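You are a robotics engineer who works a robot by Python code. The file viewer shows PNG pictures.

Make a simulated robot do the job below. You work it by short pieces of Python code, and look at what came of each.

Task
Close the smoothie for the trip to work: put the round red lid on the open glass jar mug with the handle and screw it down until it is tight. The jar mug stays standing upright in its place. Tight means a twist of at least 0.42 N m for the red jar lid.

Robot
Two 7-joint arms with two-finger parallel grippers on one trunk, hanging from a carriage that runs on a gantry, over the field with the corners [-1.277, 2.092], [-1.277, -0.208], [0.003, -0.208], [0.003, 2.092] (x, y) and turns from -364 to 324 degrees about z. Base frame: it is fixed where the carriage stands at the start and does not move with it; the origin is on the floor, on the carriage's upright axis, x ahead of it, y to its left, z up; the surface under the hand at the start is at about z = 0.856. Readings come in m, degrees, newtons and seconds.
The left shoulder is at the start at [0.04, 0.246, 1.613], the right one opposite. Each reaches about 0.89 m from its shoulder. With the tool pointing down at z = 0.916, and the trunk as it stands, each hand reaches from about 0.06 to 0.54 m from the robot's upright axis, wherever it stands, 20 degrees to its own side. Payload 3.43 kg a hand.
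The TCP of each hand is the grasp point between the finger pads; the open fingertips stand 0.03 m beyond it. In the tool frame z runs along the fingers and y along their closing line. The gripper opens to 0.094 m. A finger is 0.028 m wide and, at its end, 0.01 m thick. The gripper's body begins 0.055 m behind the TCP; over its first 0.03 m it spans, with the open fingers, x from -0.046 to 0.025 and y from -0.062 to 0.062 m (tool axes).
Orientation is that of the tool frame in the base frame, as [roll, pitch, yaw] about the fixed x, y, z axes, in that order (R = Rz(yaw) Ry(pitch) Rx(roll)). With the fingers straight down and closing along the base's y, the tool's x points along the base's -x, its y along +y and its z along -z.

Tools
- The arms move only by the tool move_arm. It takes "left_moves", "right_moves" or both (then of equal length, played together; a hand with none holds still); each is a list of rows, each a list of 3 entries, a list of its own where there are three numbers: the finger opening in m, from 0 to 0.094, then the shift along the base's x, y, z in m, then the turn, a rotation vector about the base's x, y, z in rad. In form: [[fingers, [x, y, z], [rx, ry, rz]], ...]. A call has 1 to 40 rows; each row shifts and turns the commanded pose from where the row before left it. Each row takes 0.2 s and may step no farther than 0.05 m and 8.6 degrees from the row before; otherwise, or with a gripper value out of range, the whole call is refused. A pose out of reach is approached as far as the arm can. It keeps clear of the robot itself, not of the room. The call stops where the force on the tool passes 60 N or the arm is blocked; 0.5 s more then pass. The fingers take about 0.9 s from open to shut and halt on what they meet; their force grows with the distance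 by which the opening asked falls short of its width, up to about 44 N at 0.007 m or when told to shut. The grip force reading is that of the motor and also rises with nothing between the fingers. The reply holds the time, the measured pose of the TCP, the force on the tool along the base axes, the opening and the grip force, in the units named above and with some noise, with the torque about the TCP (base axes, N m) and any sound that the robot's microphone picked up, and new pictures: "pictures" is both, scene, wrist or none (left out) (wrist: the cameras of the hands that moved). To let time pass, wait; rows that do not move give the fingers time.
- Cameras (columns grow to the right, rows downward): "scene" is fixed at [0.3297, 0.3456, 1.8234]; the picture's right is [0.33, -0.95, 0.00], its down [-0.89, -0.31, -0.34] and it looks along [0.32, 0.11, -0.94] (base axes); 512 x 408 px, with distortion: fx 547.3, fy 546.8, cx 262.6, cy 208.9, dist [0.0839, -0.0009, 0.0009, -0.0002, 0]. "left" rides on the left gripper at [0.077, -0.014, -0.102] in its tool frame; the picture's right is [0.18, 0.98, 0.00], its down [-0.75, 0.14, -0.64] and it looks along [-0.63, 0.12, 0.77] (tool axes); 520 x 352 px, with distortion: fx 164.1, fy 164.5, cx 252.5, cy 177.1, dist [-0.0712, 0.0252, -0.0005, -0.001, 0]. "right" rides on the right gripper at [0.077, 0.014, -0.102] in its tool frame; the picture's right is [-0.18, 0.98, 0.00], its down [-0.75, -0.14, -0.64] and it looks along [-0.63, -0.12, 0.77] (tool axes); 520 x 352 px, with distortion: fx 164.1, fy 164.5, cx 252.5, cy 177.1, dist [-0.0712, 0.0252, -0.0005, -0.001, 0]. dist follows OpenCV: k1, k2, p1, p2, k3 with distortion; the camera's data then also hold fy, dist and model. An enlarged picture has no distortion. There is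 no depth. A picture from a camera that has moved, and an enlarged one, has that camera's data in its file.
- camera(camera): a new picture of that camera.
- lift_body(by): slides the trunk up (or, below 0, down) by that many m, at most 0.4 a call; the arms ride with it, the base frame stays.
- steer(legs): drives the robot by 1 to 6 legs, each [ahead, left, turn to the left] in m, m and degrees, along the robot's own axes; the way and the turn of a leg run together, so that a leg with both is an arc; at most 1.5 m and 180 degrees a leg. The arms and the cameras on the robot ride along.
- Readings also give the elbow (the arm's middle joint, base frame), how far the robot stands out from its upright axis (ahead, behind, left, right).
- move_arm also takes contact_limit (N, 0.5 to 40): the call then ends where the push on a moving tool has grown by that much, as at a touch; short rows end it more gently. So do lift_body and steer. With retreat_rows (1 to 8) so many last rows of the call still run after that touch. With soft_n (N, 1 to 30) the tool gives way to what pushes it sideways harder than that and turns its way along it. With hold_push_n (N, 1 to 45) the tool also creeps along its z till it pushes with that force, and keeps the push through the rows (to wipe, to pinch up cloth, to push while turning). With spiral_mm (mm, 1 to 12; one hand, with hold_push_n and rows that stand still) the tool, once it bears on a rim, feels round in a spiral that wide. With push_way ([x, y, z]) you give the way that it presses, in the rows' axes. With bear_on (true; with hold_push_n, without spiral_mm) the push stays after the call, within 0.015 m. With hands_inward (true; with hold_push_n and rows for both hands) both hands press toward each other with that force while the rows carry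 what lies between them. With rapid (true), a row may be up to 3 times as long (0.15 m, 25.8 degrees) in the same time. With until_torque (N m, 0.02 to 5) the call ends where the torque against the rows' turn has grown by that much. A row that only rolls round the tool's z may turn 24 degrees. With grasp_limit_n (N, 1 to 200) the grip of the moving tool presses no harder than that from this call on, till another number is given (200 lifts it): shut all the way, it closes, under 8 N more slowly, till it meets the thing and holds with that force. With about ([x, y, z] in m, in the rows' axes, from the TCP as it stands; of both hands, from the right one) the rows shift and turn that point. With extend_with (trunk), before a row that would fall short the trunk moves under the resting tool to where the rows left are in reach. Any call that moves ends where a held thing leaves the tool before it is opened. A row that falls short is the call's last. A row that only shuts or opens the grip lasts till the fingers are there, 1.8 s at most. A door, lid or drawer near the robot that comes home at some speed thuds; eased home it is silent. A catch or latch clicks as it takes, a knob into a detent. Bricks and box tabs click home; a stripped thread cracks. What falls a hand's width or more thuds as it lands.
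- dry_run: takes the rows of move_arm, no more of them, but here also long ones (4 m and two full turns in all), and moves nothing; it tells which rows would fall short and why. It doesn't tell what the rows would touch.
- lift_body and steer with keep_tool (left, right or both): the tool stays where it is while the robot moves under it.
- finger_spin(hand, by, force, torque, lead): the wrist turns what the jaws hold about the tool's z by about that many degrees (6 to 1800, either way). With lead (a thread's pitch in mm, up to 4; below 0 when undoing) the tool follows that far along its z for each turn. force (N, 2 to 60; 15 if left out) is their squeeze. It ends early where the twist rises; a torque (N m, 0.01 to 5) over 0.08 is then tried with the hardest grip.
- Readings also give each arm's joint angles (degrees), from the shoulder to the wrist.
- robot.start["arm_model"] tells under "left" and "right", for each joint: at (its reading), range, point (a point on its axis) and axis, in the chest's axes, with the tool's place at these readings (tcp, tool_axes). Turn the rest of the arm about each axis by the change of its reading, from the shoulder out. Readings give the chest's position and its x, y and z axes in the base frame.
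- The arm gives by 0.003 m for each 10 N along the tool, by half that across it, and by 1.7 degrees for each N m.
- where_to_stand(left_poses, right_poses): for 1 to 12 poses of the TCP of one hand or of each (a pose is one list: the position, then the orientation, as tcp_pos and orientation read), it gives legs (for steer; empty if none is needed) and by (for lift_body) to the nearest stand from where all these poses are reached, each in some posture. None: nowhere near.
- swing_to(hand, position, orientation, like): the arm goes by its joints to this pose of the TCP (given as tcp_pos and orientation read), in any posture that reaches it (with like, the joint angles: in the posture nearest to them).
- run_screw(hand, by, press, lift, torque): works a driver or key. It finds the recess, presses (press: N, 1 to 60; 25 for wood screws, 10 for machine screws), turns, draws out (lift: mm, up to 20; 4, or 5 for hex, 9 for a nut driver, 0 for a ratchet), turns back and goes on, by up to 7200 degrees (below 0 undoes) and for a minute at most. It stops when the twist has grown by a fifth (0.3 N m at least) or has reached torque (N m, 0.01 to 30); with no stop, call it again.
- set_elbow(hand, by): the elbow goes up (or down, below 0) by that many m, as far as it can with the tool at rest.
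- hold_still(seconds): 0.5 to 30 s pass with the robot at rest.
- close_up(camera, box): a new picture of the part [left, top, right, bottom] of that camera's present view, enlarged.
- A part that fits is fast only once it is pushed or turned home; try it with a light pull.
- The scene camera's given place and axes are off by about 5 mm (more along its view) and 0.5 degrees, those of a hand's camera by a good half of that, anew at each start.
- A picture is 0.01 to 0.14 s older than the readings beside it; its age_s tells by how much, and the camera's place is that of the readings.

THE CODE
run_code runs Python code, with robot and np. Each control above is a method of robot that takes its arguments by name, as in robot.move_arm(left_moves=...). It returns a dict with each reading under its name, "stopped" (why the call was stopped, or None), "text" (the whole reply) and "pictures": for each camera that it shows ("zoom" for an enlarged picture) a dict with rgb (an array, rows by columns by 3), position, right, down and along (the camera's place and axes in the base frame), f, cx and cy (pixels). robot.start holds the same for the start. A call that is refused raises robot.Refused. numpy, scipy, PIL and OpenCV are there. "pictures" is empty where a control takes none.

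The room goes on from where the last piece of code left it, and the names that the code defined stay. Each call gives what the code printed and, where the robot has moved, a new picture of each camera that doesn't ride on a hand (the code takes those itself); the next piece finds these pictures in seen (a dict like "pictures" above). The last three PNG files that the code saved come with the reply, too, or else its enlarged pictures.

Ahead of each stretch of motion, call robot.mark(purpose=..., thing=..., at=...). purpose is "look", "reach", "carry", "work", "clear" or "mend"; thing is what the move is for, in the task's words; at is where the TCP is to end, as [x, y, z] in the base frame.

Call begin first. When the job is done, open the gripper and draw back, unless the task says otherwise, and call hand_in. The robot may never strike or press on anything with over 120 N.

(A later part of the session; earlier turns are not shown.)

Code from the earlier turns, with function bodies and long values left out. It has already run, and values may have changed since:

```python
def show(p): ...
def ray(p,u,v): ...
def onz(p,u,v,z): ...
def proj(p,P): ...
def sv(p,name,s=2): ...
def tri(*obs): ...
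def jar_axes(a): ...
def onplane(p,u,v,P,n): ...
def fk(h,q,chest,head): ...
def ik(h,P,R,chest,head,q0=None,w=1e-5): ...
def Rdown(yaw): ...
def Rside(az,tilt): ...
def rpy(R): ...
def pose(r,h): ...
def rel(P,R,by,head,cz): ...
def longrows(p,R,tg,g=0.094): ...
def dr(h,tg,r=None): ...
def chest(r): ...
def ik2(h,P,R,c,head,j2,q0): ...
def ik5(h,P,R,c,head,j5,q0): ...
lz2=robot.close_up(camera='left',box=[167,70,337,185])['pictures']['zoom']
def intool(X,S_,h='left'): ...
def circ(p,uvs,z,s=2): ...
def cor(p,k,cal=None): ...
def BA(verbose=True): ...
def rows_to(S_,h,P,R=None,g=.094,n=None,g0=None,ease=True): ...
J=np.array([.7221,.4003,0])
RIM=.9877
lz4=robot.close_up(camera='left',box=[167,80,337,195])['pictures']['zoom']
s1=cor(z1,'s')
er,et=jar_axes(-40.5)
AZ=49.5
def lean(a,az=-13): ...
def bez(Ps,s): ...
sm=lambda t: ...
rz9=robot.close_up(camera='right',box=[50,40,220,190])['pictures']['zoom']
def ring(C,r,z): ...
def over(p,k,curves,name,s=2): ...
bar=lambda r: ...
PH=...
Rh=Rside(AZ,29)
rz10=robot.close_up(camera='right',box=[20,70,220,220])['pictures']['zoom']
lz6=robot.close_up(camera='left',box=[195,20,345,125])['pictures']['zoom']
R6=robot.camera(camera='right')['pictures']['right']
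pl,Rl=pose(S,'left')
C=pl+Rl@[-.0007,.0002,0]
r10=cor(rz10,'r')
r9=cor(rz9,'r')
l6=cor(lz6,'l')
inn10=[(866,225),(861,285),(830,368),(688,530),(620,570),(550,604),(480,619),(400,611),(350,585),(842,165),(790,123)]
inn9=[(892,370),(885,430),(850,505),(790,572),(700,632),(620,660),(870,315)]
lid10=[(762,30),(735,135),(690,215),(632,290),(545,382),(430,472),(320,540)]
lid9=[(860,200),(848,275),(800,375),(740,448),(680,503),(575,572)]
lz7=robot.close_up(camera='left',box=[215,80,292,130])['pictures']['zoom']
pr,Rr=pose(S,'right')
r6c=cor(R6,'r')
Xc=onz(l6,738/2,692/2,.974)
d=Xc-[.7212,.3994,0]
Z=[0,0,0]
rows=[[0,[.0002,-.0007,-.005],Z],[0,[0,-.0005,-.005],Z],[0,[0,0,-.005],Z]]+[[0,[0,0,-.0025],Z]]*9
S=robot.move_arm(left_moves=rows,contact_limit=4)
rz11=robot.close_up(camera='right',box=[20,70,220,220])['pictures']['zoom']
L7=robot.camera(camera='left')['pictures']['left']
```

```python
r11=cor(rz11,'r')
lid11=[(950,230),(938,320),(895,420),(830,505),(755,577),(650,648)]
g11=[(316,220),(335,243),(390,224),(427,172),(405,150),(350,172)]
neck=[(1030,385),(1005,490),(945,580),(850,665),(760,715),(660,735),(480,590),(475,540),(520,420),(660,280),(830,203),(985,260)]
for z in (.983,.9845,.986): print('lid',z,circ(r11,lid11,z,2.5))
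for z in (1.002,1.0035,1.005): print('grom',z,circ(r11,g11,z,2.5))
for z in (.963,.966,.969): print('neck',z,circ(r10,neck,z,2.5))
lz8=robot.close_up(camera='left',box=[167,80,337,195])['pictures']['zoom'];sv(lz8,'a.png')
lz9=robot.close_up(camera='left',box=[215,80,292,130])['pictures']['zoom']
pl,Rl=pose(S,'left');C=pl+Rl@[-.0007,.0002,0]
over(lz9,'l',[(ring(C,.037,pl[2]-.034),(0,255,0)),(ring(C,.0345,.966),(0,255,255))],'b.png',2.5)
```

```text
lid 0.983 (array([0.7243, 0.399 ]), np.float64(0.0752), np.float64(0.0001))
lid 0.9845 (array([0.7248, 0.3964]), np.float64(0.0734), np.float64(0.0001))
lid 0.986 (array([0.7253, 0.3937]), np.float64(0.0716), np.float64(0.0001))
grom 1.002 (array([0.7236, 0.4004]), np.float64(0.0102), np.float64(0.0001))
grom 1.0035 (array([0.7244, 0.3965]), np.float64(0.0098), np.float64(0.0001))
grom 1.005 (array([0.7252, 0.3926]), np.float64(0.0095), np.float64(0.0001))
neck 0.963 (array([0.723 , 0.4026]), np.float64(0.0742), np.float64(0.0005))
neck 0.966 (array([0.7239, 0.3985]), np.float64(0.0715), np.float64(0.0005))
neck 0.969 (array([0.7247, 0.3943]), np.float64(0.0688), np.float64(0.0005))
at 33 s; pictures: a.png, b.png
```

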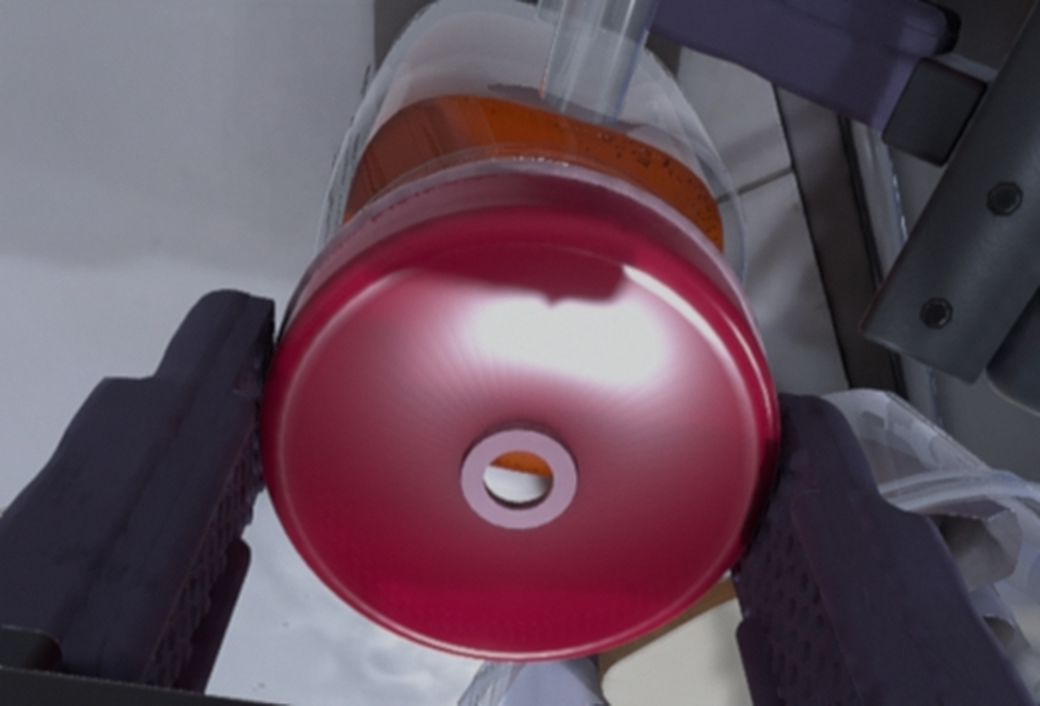

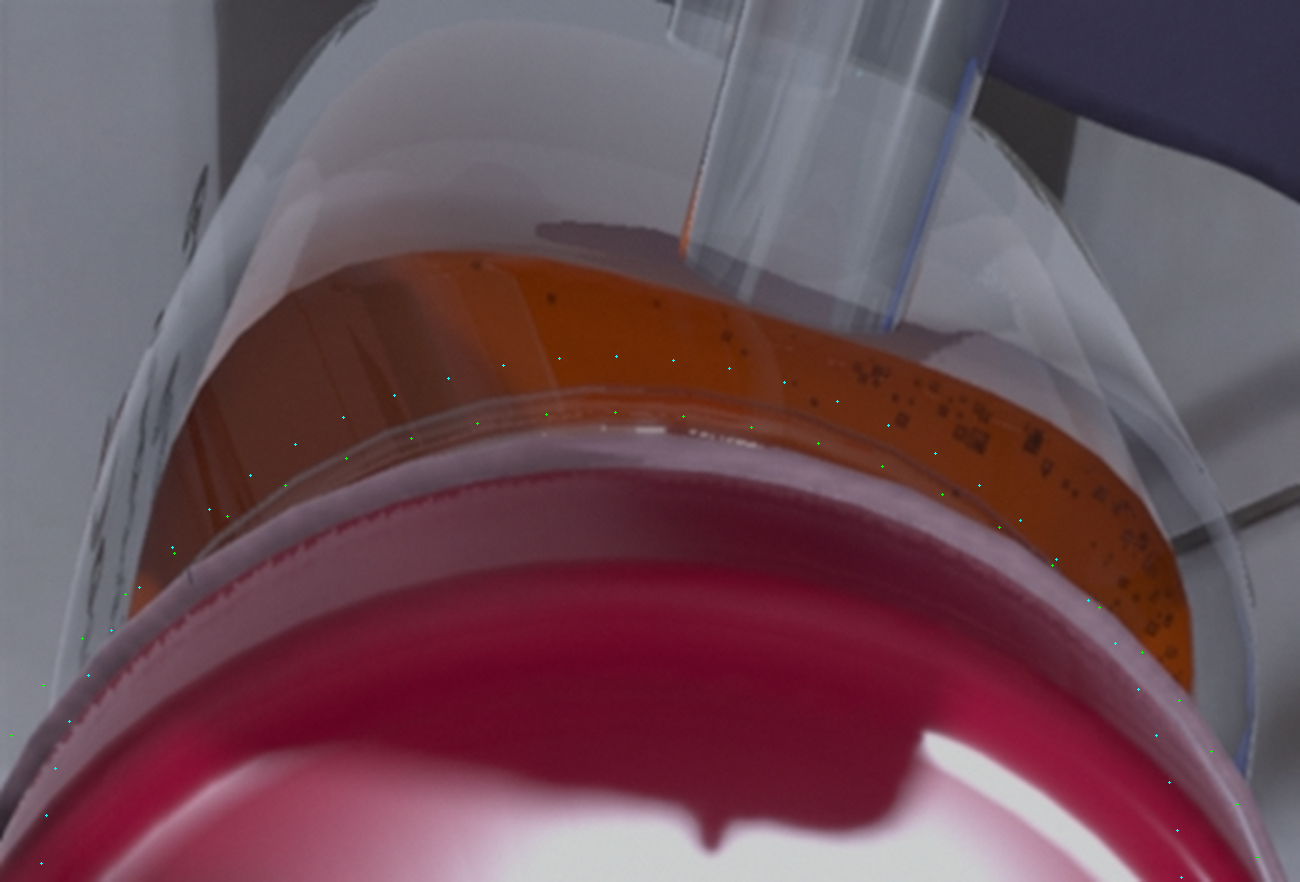

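```python
robot.mark(purpose='work',thing='round red lid',at=[.7215,.399,1.010])
S=robot.move_arm(left_moves=[[0,Z,Z]]*6,hold_push_n=7,soft_n=1.5);print(S['text']);S8=S
rz12=robot.close_up(camera='right',box=[20,70,220,220])['pictures']['zoom'];sv(rz12,'a.png',2.5)
lz10=robot.close_up(camera='left',box=[167,80,337,195])['pictures']['zoom'];sv(lz10,'b.png')
```

```text
t: 34.8
left_tcp_pos: [0.7222, 0.4001, 1.0053]
left_orientation: [-179.9, 0.0, -35.0]
left_force: [-2.2, 1.1, 7.6]
left_mean force: [-0.16, 0.27, 1.44]
left_moment: [0.05, 0.05, 0.0]
left_grip_width: 0.0731
left_gripper_force: 44.3
left_joint angles: [76.7, -12.4, -7.9, 19.2, 37.5, -97.9, 125.2]
left_elbow: [0.3791, 0.4575, 1.1848]
right_tcp_pos: [0.7683, 0.3416, 0.9265]
right_orientation: [-179.3, -61.5, 48.8]
right_force: [-1.5, -0.4, 0.4]
right_mean force: [-0.38, 0.41, 0.17]
right_moment: [0.08, -0.05, 0.12]
right_grip_width: 0.0134
right_gripper_force: 43.4
right_joint angles: [67.4, -6.8, -47.4, 18.2, -36.4, 2.6, -150.4]
right_elbow: [0.3414, 0.1076, 1.124]
left joints allow a turn about the tool's z of: [360.0, -50.0]
trunk travel left (down, up): [-0.385, 0.396]
robot x, y, heading: [-0.0002, 0.3085, -3.5]
stands out: [0.815, 0.094, 0.315, 0.31]
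chest position: [-0.0011, 0.3111, 1.2328]
chest axes: [[0.9981, -0.0616, 0.0002], [0.0616, 0.9981, 0.0002], [-0.0002, -0.0002, 1.0]]
at 35 s; pictures: scene, a.png, b.png
```

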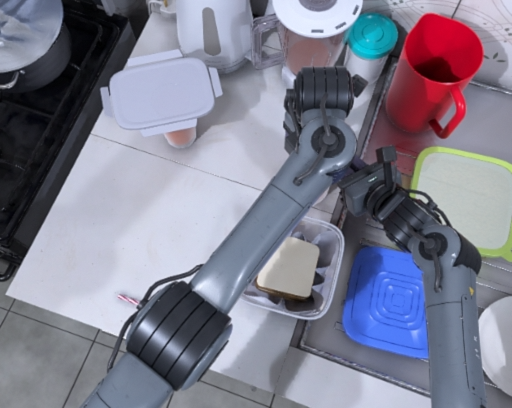

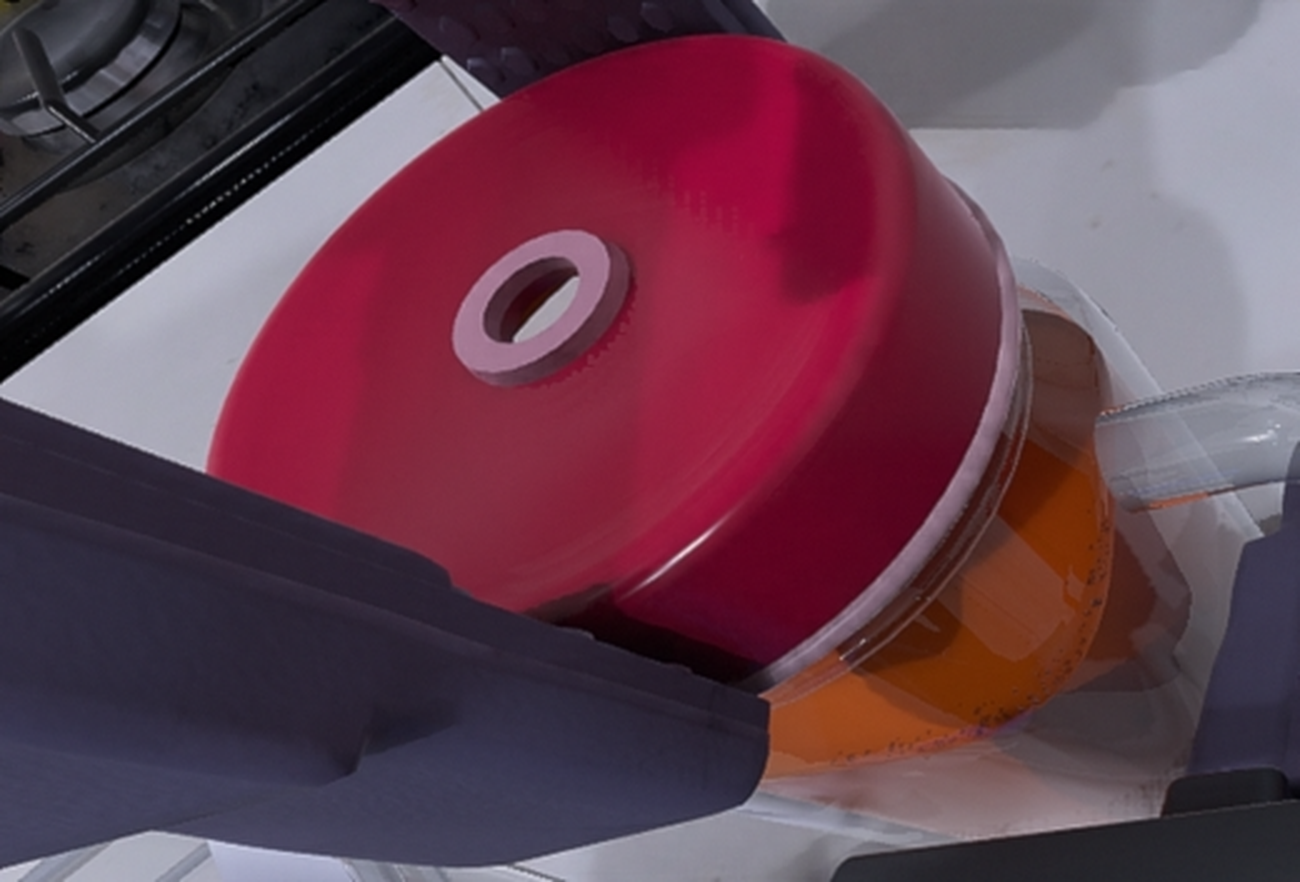

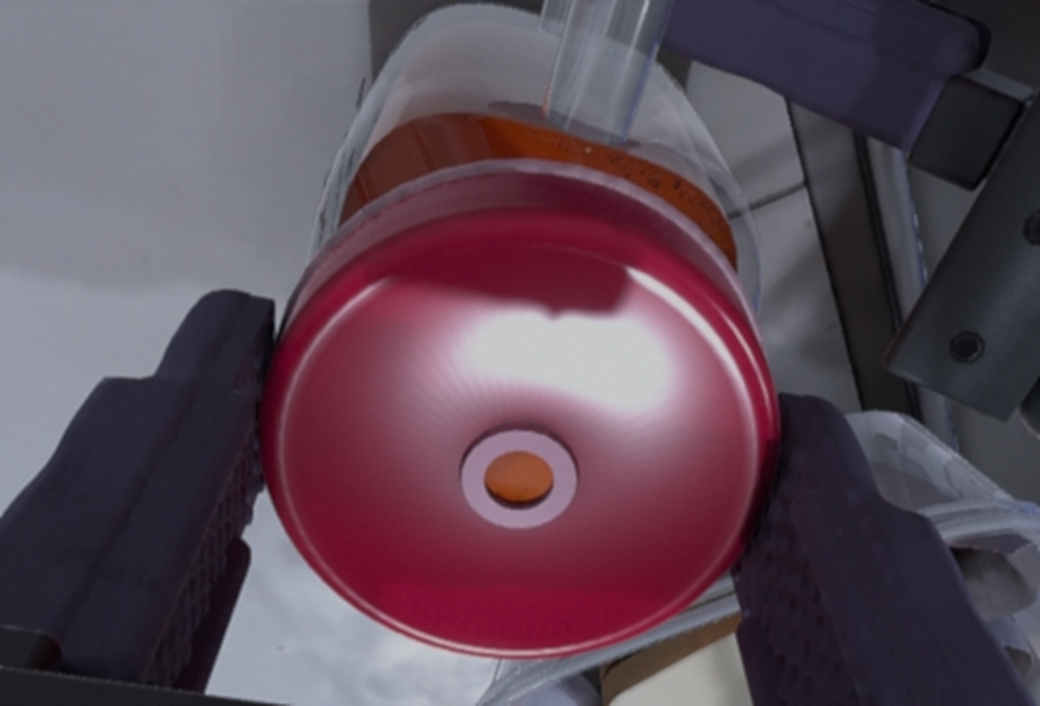

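```python
robot.mark(purpose='work',thing='round red lid',at=[.722,.400,1.002])
def yaw(S_): 
    R=pose(S_,'left')[1];return np.degrees(np.arctan2(-R[1,0],-R[0,0]))
S=robot.move_arm(left_moves=[[0,Z,[0,0,-np.radians(8)]]]*30,hold_push_n=6,until_torque=0.25);print(S['text'],yaw(S));S9=S
rz13=robot.close_up(camera='right',box=[20,70,220,220])['pictures']['zoom'];sv(rz13,'a.png',2.5)
L9=robot.camera(camera='left')['pictures']['left'];sv(L9,'l.png',2.5)
```

```text
t: 39.6
left_tcp_pos: [0.7218, 0.3988, 1.0025]
left_orientation: [-179.9, 0.5, 163.6]
left_force: [-2.4, 0.0, 0.1]
left_moment: [-0.02, 0.08, -0.45]
left_grip_width: 0.0731
left_gripper_force: 43.5
left_joint angles: [71.3, -7.9, 3.0, 29.7, -25.7, -101.9, 18.7]
left_elbow: [0.3788, 0.4886, 1.1562]
right_tcp_pos: [0.7663, 0.3438, 0.9258]
right_orientation: [-179.5, -61.7, 49.3]
right_force: [3.1, 0.6, -0.2]
right_moment: [0.04, 0.04, 0.22]
right_grip_width: 0.0134
right_gripper_force: 44.1
right_joint angles: [67.6, -6.9, -47.6, 17.9, -36.7, 3.2, -150.6]
right_elbow: [0.3445, 0.108, 1.1265]
left joints allow a turn about the tool's z of: [200.0, -210.0]
trunk travel left (down, up): [-0.385, 0.396]
robot x, y, heading: [-0.0009, 0.3107, -3.6]
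stands out: [0.797, 0.094, 0.311, 0.31]
chest position: [-0.0012, 0.311, 1.2324]
chest axes: [[0.9981, -0.0615, 0.0], [0.0615, 0.9981, 0.0], [0.0, 0.0, 1.0]]
stopped in row 22 (left hand): the torque grew by the amount asked; the commanded pose is now the measured one -16.400000000000002
at 40 s; pictures: scene, a.png, l.png
```

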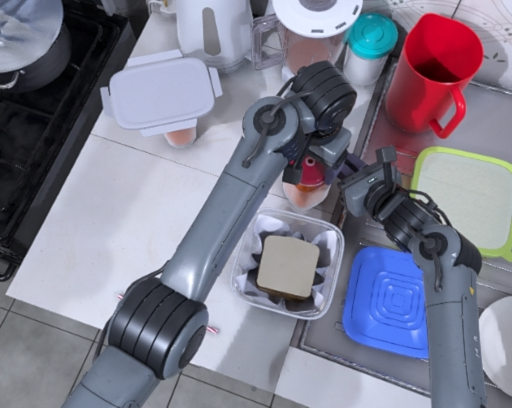

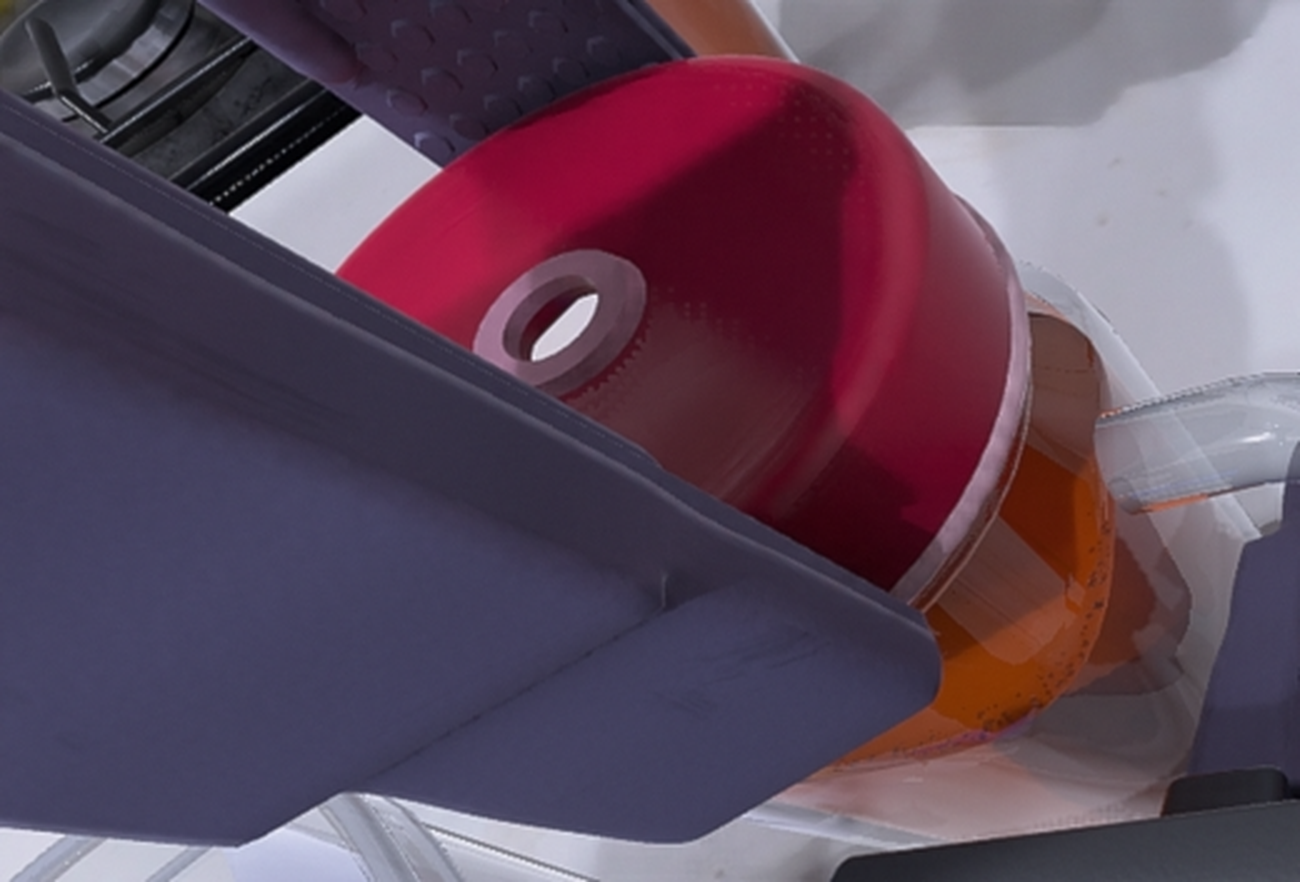

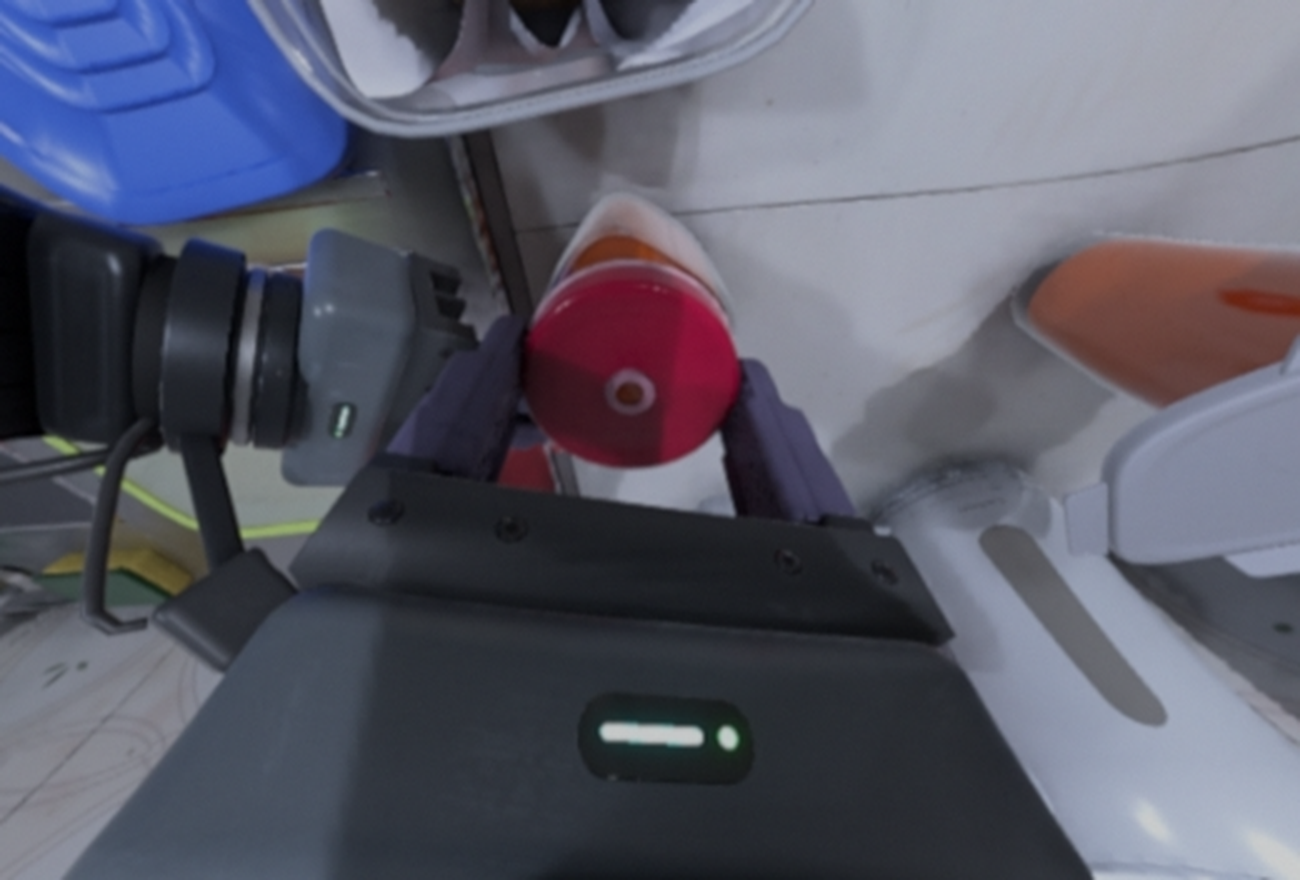

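```python
lz11=robot.close_up(camera='left',box=[155,105,235,160])['pictures']['zoom'];sv(lz11,'a.png')
rz14=robot.close_up(camera='right',box=[95,165,195,240])['pictures']['zoom'];sv(rz14,'b.png')
z9=robot.close_up(camera='scene',box=[275,145,365,217])['pictures']['zoom'];sv(z9,'c.png')
```

```text
at 40 s; pictures: a.png, b.png, c.png
```

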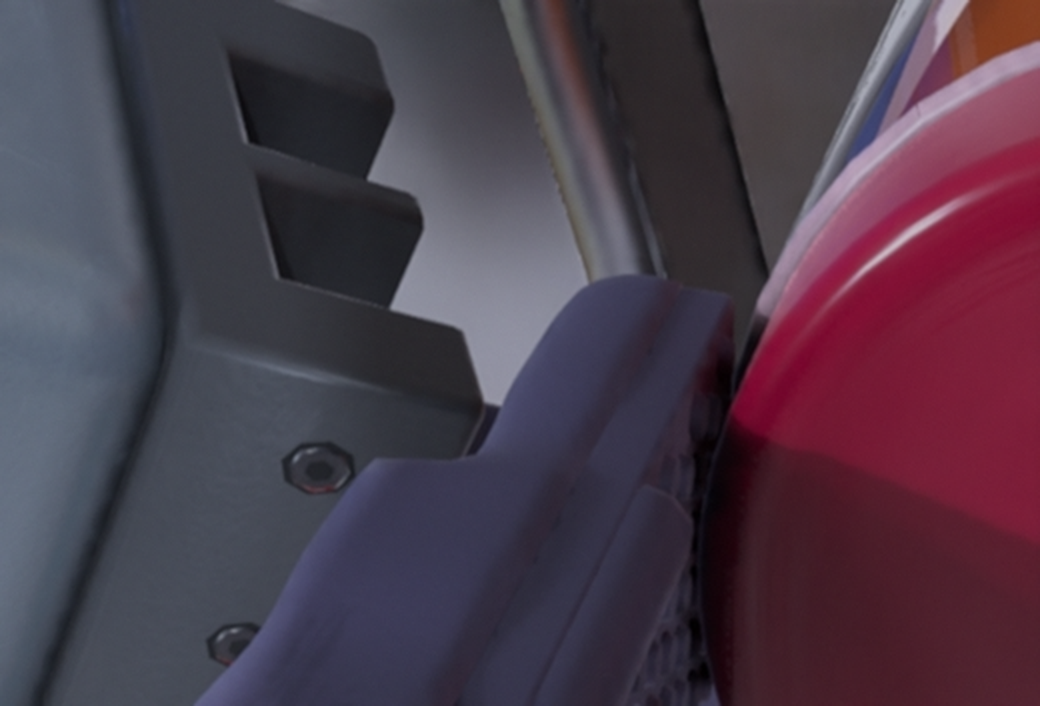

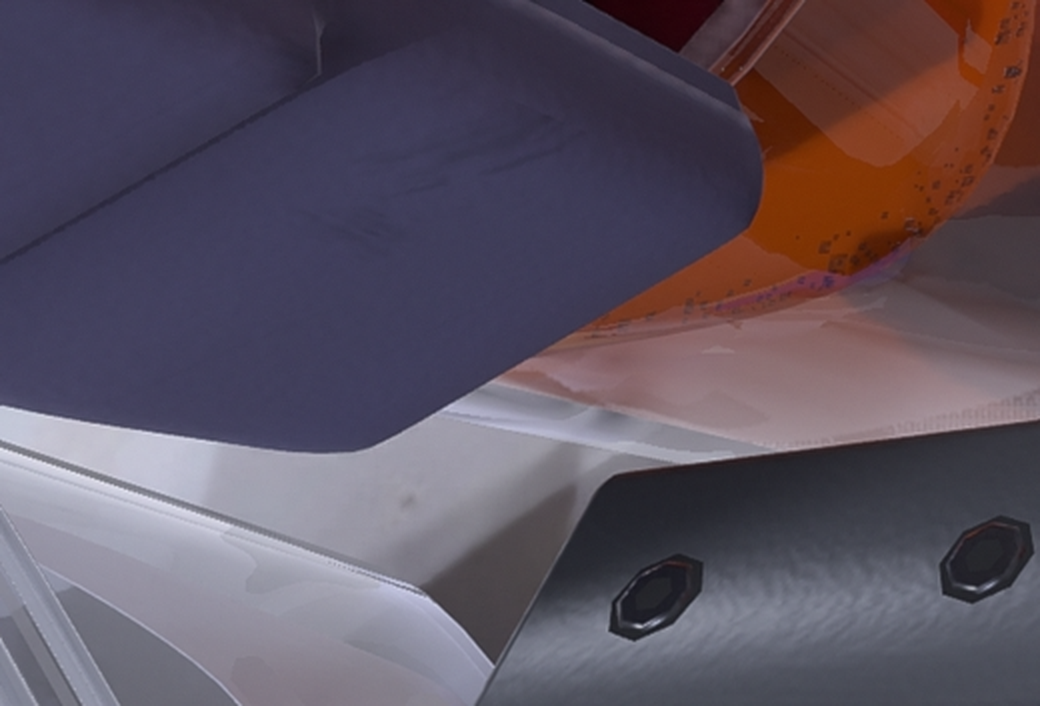

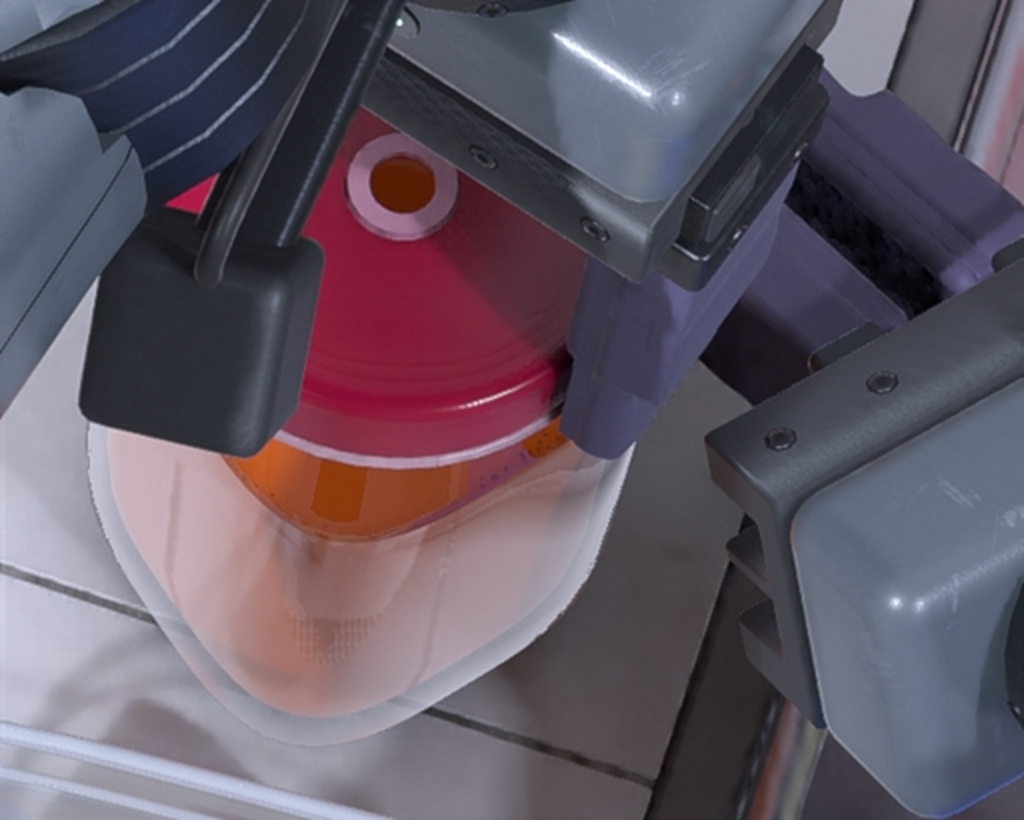

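```python
robot.mark(purpose='work',thing='round red lid',at=[.722,.399,1.002])
S=robot.move_arm(left_moves=[[0,[0,0,-.0002],[0,0,-np.radians(1)]]]*4,until_torque=0.7);print(S['text'],yaw(S))
```

```text
t: 40.7
left_tcp_pos: [0.724, 0.3985, 1.0054]
left_orientation: [-179.7, 0.6, 161.3]
left_force: [0.3, -1.7, 2.0]
left_moment: [0.04, 0.05, 0.47]
left_grip_width: 0.0731
left_gripper_force: 44.1
left_joint angles: [71.7, -7.7, 3.1, 29.0, -26.5, -101.4, 17.1]
left_elbow: [0.3788, 0.4914, 1.159]
right_tcp_pos: [0.7664, 0.3441, 0.9258]
right_orientation: [-179.4, -61.6, 48.8]
right_force: [-3.8, -1.7, 0.8]
right_moment: [0.0, 0.03, -0.19]
right_grip_width: 0.0134
right_gripper_force: 43.6
right_joint angles: [67.0, -6.6, -47.1, 19.1, -36.3, 2.0, -150.4]
right_elbow: [0.3438, 0.1047, 1.1252]
left joints allow a turn about the tool's z of: [200.0, -210.0]
trunk travel left (down, up): [-0.385, 0.396]
robot x, y, heading: [-0.0009, 0.3106, -3.6]
stands out: [0.797, 0.094, 0.31, 0.31]
chest position: [-0.0015, 0.3107, 1.2326]
chest axes: [[0.9981, -0.0616, -0.0002], [0.0616, 0.9981, -0.0002], [0.0002, 0.0002, 1.0]] -18.699999999999985
at 41 s; pictures: scene
```

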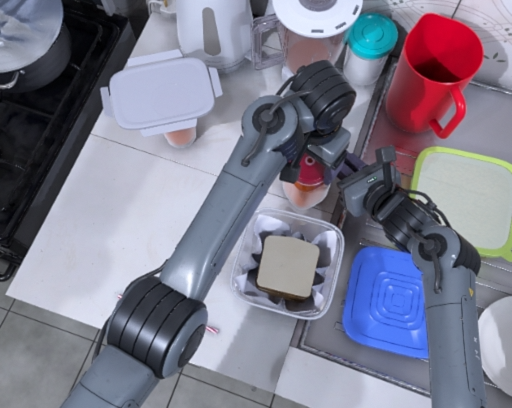

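```python
S=robot.move_arm(left_moves=[[0,[0,0,-.00002],[0,0,-np.radians(1.2)]]]*25,until_torque=0.2);print(S['text'],yaw(S));S10=S
rz15=robot.close_up(camera='right',box=[20,70,220,220])['pictures']['zoom'];sv(rz15,'a.png',2.5)
z10=robot.close_up(camera='scene',box=[275,145,365,217])['pictures']['zoom'];sv(z10,'c.png')
```

```text
t: 43.8
left_tcp_pos: [0.7232, 0.3982, 1.0037]
left_orientation: [-179.9, 0.8, 153.8]
left_force: [0.5, -1.3, 0.7]
left_moment: [-0.01, -0.02, 0.0]
left_grip_width: 0.0731
left_gripper_force: 44.0
left_joint angles: [72.3, -7.4, 3.5, 27.8, -29.4, -100.7, 12.1]
left_elbow: [0.3813, 0.4923, 1.1625]
right_tcp_pos: [0.7666, 0.3441, 0.9256]
right_orientation: [-179.5, -61.7, 48.8]
right_force: [-1.1, -0.1, 0.0]
right_moment: [0.01, 0.02, 0.0]
right_grip_width: 0.0133
right_gripper_force: 44.1
right_joint angles: [66.7, -6.3, -46.9, 19.9, -36.2, 1.7, -150.4]
right_elbow: [0.3417, 0.1045, 1.1211]
left joints allow a turn about the tool's z of: [190.0, -220.0]
trunk travel left (down, up): [-0.385, 0.396]
robot x, y, heading: [-0.0009, 0.3106, -3.6]
stands out: [0.797, 0.094, 0.31, 0.31]
chest position: [-0.0012, 0.3109, 1.2326]
chest axes: [[0.9981, -0.0616, 0.0], [0.0616, 0.9981, -0.0001], [0.0, 0.0001, 1.0]]
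stopped in row 8 (left hand): the torque grew by the amount asked; the commanded pose is now the measured one -26.199999999999978
at 44 s; pictures: scene, a.png, c.png
```

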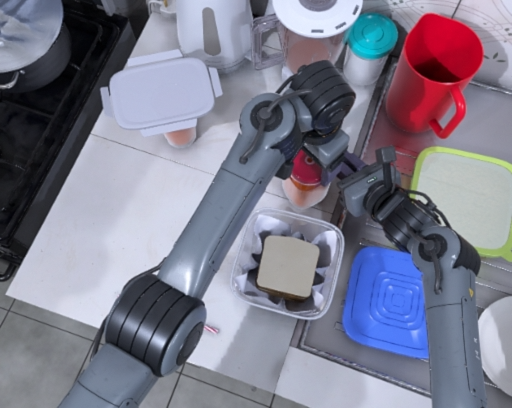

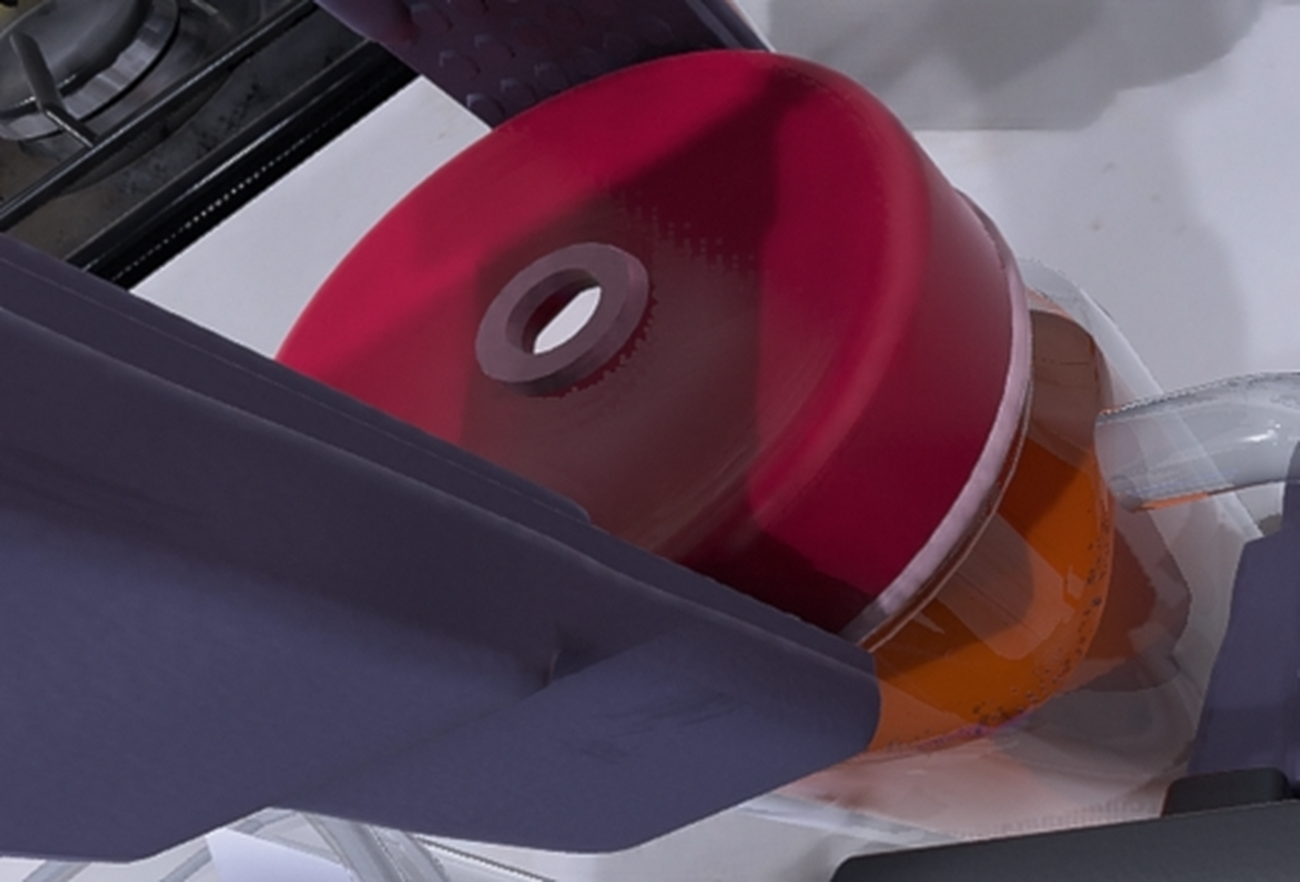

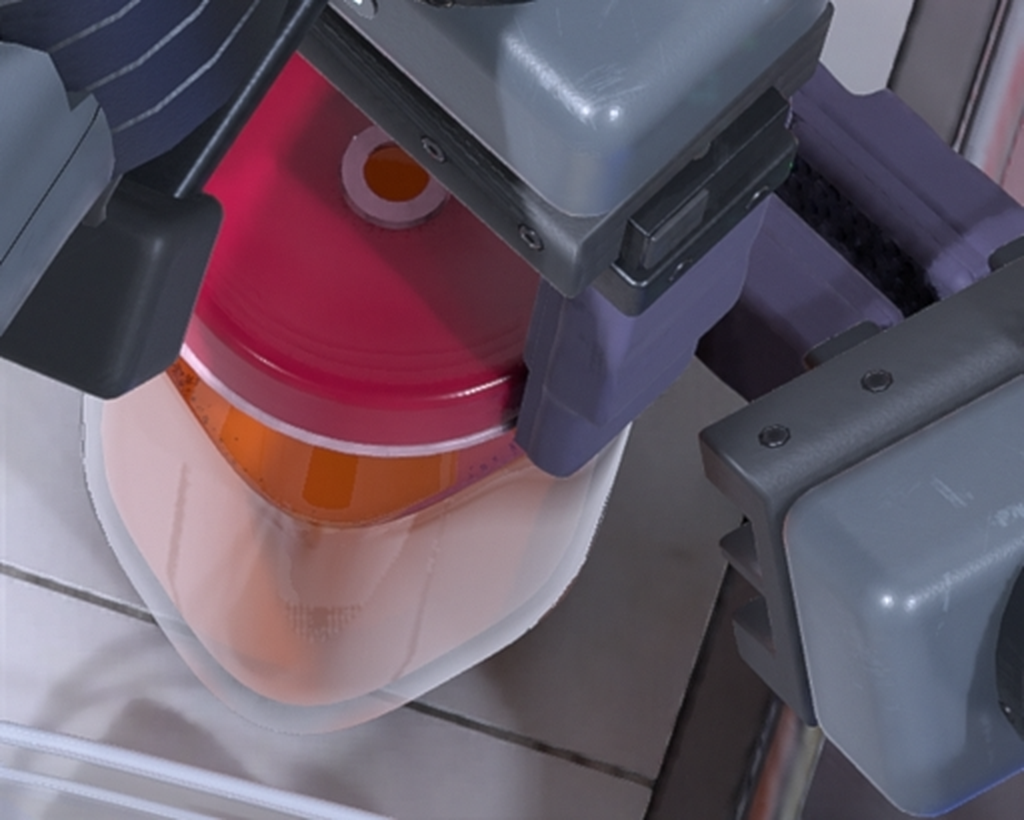

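```python
r15=cor(rz15,'r')
def bead_pts(p,box,s=2.5):
    im=p['rgb'].astype(float);return im
g15=[(505,335),(518,354),(565,337),(602,290),(585,269),(540,286)]
lid15=[(1028,300),(1030,375),(1010,455),(975,520),(930,578),(875,627)]
for z in (.987,.9885,.990): print('grom',z,circ(r15,g15,z,2.5))
for z in (.967,.969,.971): print('bead',z,circ(r15,lid15,z,2.5))
for z in (.985,): print('rim (fixed in this camera)',z,circ(r15,inn10,z,2.5))
s10=cor(z10,'s')
for z in (.969,.971): print('scene bead',z,circ(s10,[(183,358),(235,408),(310,445),(400,457),(470,448),(517,432)],z))
print('scene grom',onz(s10,395/2,174/2,.990),'tri',tri((s10,395/2,174/2),(r15,554/2.5,311/2.5)))
lz12=robot.close_up(camera='left',box=[167,80,337,195])['pictures']['zoom'];sv(lz12,'b.png')
```

```text
grom 0.987 (array([0.7206, 0.4061]), np.float64(0.0104), np.float64(0.0003))
grom 0.9885 (array([0.7211, 0.4032]), np.float64(0.0102), np.float64(0.0003))
grom 0.99 (array([0.7217, 0.4002]), np.float64(0.0099), np.float64(0.0003))
bead 0.967 (array([0.7226, 0.4033]), np.float64(0.0743), np.float64(0.0001))
bead 0.969 (array([0.7231, 0.4004]), np.float64(0.0724), np.float64(0.0001))
bead 0.971 (array([0.7236, 0.3975]), np.float64(0.0705), np.float64(0.0001))
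rim (fixed in this camera) 0.985 (array([0.7208, 0.4029]), np.float64(0.0622), np.float64(0.0001))
scene bead 0.969 (array([0.7267, 0.3997]), np.float64(0.0779), np.float64(0.0001))
scene bead 0.971 (array([0.7258, 0.3996]), np.float64(0.0777), np.float64(0.0001))
scene grom [0.7238 0.3998 0.99  ] tri (array([0.7226, 0.3994, 0.9908]), [0.0008, 0.0008])
at 44 s; pictures: b.png
```

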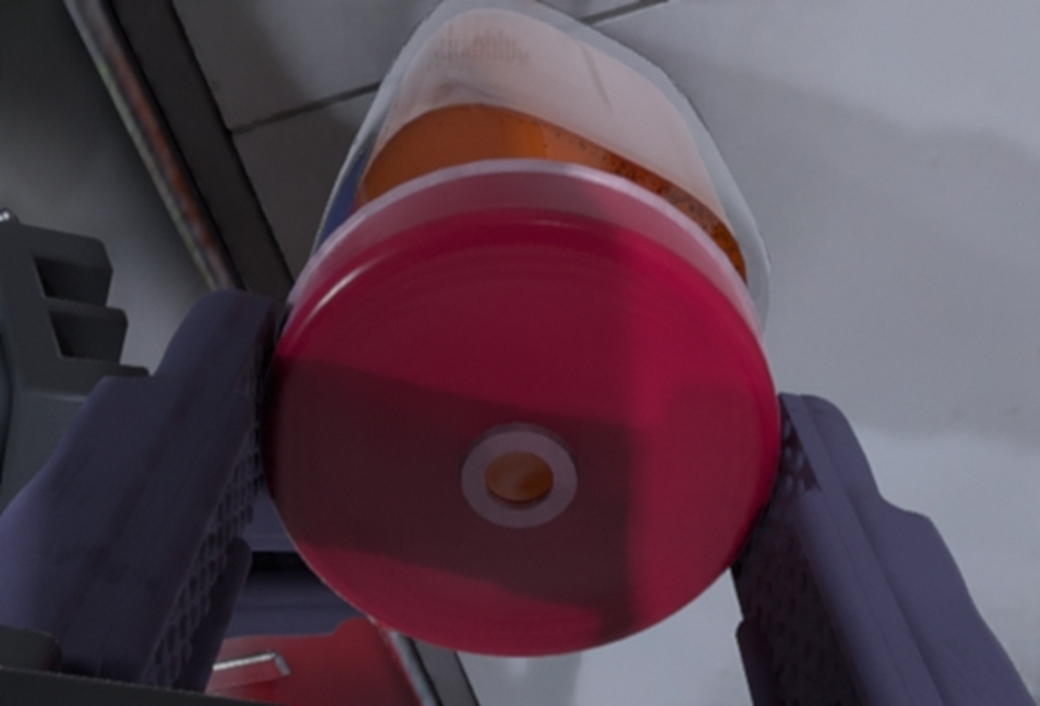

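```python
robot.mark(purpose='work',thing='round red lid',at=[.723,.398,1.005])
S=robot.move_arm(left_moves=[[0,[0,0,.0008],Z]]*2+[[0,Z,Z]]*2);print(S['text'])
rz16=robot.close_up(camera='right',box=[20,70,220,220])['pictures']['zoom'];sv(rz16,'a.png',2.5)
pl,Rl=pose(S,'left');pr,Rr=pose(S,'right');n=14;y0=yaw(S);ts=np.linspace(0,1,n+1)[1:]
PLe=np.array([.66,.52,1.11]);PRe=np.array([.675,.235,1.04])
tl=[(bez([pl,pl+[0,0,.06],pl+[-.005,.01,.10],PLe],sm(t)),lean(30*sm(t)**2,0)@Rl) for t in ts]
tr=[(bez([pr,pr-Rr[:,2]*.05,pr-Rr[:,2]*.09,PRe],sm(t)),Rr) for t in ts]
rl=[[.081,Z,Z]]+longrows(pl,Rl,tl,g=.081);rr=[[.024,Z,Z]]+longrows(pr,Rr,tr,g=.024)
for i in range(8,n+1): rl[i][0]=.094
for i in range(10,n+1): rr[i][0]=.094
print(robot.dry_run(left_moves=rl,right_moves=rr)['text'])
print(np.array([t[0]-pl for t in tl]));print(np.array([Rr.T@(t[0]-pr) for t in tr]))
```

```text
t: 44.7
left_tcp_pos: [0.7233, 0.3982, 1.0038]
left_orientation: [-179.9, 0.8, 153.7]
left_force: [-2.0, -0.9, -4.2]
left_mean force: [-0.7, -0.7, -3.76]
left_moment: [-0.04, 0.01, -0.05]
left_grip_width: 0.0731
left_gripper_force: 43.6
left_joint angles: [72.6, -7.3, 3.4, 27.3, -29.2, -100.5, 11.8]
left_elbow: [0.3824, 0.4922, 1.1611]
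right_tcp_pos: [0.7666, 0.3441, 0.9256]
right_orientation: [-179.4, -61.7, 48.7]
right_force: [0.4, 0.4, 0.1]
right_mean force: [0.73, 0.83, 0.29]
right_moment: [-0.04, 0.0, -0.05]
right_grip_width: 0.0133
right_gripper_force: 43.9
right_joint angles: [66.7, -6.4, -46.9, 19.8, -36.1, 1.6, -150.3]
right_elbow: [0.3417, 0.1045, 1.1211]
left joints allow a turn about the tool's z of: [190.0, -220.0]
trunk travel left (down, up): [-0.385, 0.396]
robot x, y, heading: [-0.0009, 0.3106, -3.6]
stands out: [0.797, 0.094, 0.31, 0.31]
chest position: [-0.0016, 0.3108, 1.2326]
chest axes: [[0.9981, -0.0616, -0.0003], [0.0616, 0.9981, -0.0001], [0.0003, 0.0001, 1.0]]
left hand would fall short: row 9, 10, 11, 12, 13, 14, 15 (row 9: joint 5, 6 at its end (1 is at the shoulder); short by 0.004 m and 1.0 degrees; another posture of the arm reaches the last pose; with extend_with the robot looks for a place from which the rows are in reach)
[[-0.      0.      0.0026]
 [-0.0001  0.0001  0.0098]
 [-0.0003  0.0006  0.0204]
 [-0.001   0.0019  0.0332]
 [-0.0025  0.0048  0.047 ]
 [-0.0053  0.0102  0.0607]
 [-0.0098  0.019   0.0733]
 [-0.0163  0.0315  0.084 ]
 [-0.0247  0.0477  0.0925]
 [-0.0345  0.0666  0.0986]
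 [-0.0448  0.0863  0.1026]
 [-0.0541  0.1041  0.1049]
 [-0.0608  0.117   0.1059]
 [-0.0633  0.1218  0.1062]]
[[ 0.      0.     -0.0022]
 [ 0.      0.     -0.0082]
 [ 0.0001  0.     -0.0174]
 [ 0.0003  0.     -0.029 ]
 [ 0.0008  0.     -0.0427]
 [ 0.002   0.0001 -0.058 ]
 [ 0.0042  0.0002 -0.075 ]
 [ 0.0074  0.0003 -0.0932]
 [ 0.0118  0.0005 -0.1124]
 [ 0.0171  0.0007 -0.1317]
 [ 0.0228  0.0009 -0.1499]
 [ 0.028   0.0011 -0.1652]
 [ 0.0318  0.0013 -0.1758]
 [ 0.0332  0.0013 -0.1797]]
at 45 s; pictures: scene, a.png
```

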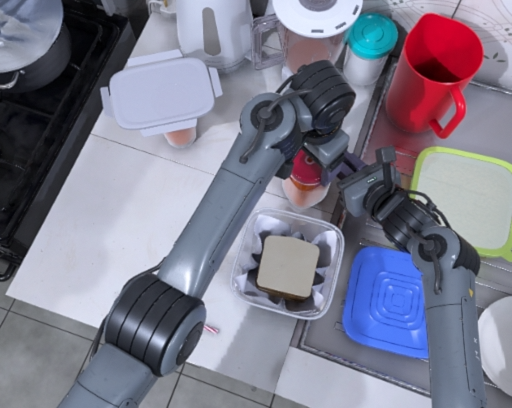

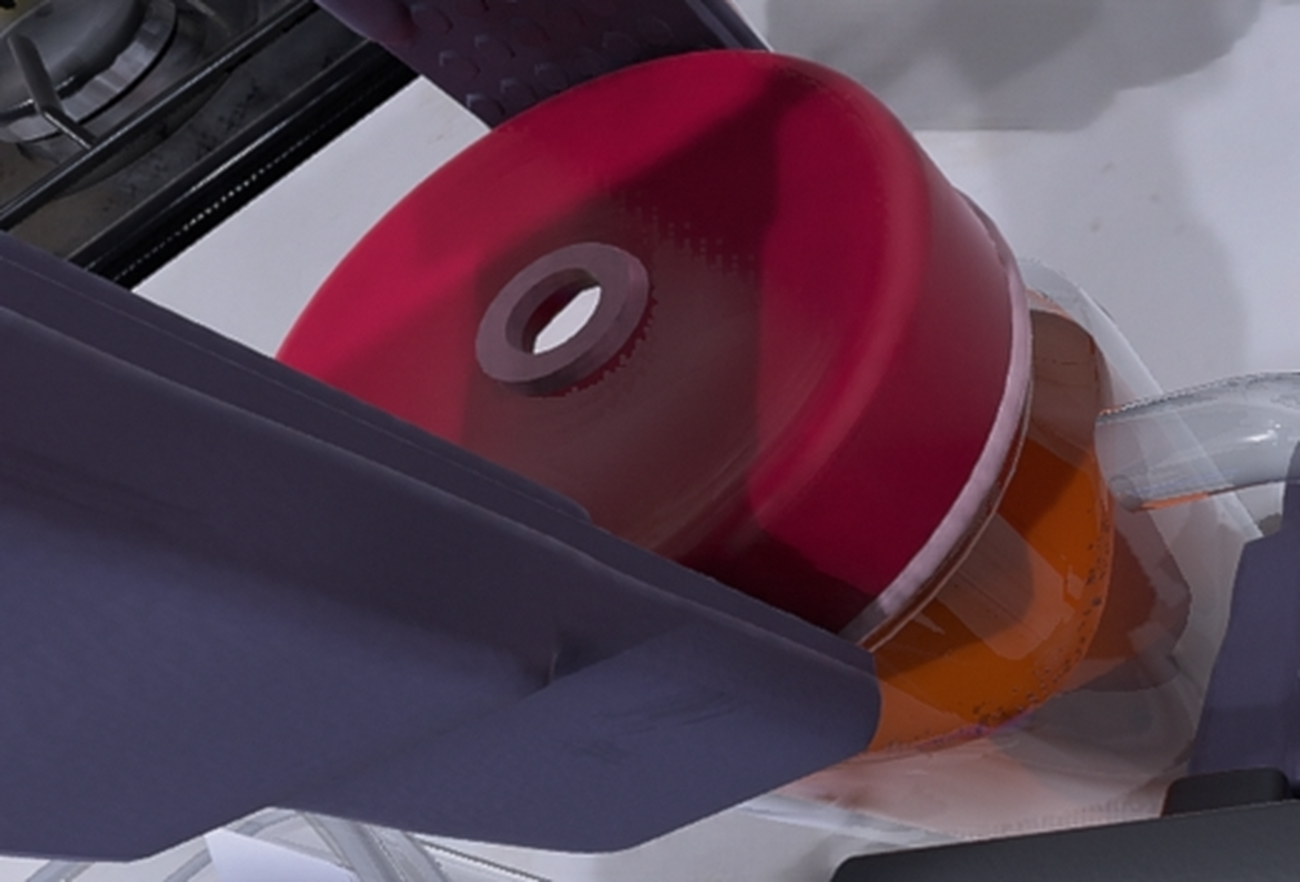

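```python
ok=False
for PLe,la,pw in [([.69,.53,1.11],45,1.3),([.71,.53,1.11],35,1.3),([.72,.53,1.11],30,1.5),([.73,.52,1.11],25,1.5)]:
    tl=[(bez([pl,pl+[0,0,.06],pl+[0,.01,.10],PLe],sm(t)),lean(la*sm(t)**pw,-8)@Rl) for t in ts]
    rl=[[.081,Z,Z]]+longrows(pl,Rl,tl,g=.081)
    for i in range(7,n+1): rl[i][0]=.094
    t=robot.dry_run(left_moves=rl,right_moves=rr)['text'];print(PLe,la,t)
    if t=='every row is in reach': ok=True;break
if ok:
    print(np.array([Rl.T@(P+R[:,2]*.03-pl-Rl[:,2]*.03) for P,R in tl[:5]]))
    robot.mark(purpose='clear',thing='glass jar mug with the red lid',at=list(PLe))
    S=robot.move_arm(left_moves=rl,right_moves=rr);print(S['text'])
    z11=robot.close_up(camera='scene',box=[265,130,365,220])['pictures']['zoom'];sv(z11,'a.png')
    rz17=robot.close_up(camera='right',box=[150,60,290,165])['pictures']['zoom'];sv(rz17,'b.png')
    Rf=robot.camera(camera='right')['pictures']['right'];sv(Rf,'r.png',2.5)
```

```text
[0.69, 0.53, 1.11] 45 left hand would fall short: row 10, 11, 12, 13, 14, 15 (row 10: the arm would meet the robot's body; short by 0.019 m and 5.0 degrees; another posture of the arm reaches the last pose; with extend_with the robot looks for a place from which the rows are in reach)
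[0.71, 0.53, 1.11] 35 left hand would fall short: row 10, 11, 12, 13, 14, 15 (row 10: the arm would meet the robot's body; short by 0.016 m and 4.0 degrees; another posture of the arm reaches the last pose; with extend_with the robot looks for a place from which the rows are in reach)
[0.72, 0.53, 1.11] 30 left hand would fall short: row 11, 12, 13, 14, 15 (row 11: the arm would meet the robot's body; short by 0.022 m and 4.0 degrees; another posture of the arm reaches the last pose; with extend_with the robot looks for a place from which the rows are in reach)
[0.73, 0.52, 1.11] 25 left hand would fall short: row 12, 13, 14, 15 (row 12: the arm would meet the robot's body; short by 0.02 m and 3.0 degrees; another posture of the arm reaches the last pose; with extend_with the robot looks for a place from which the rows are in reach)
at 45 s; pictures: scene
```

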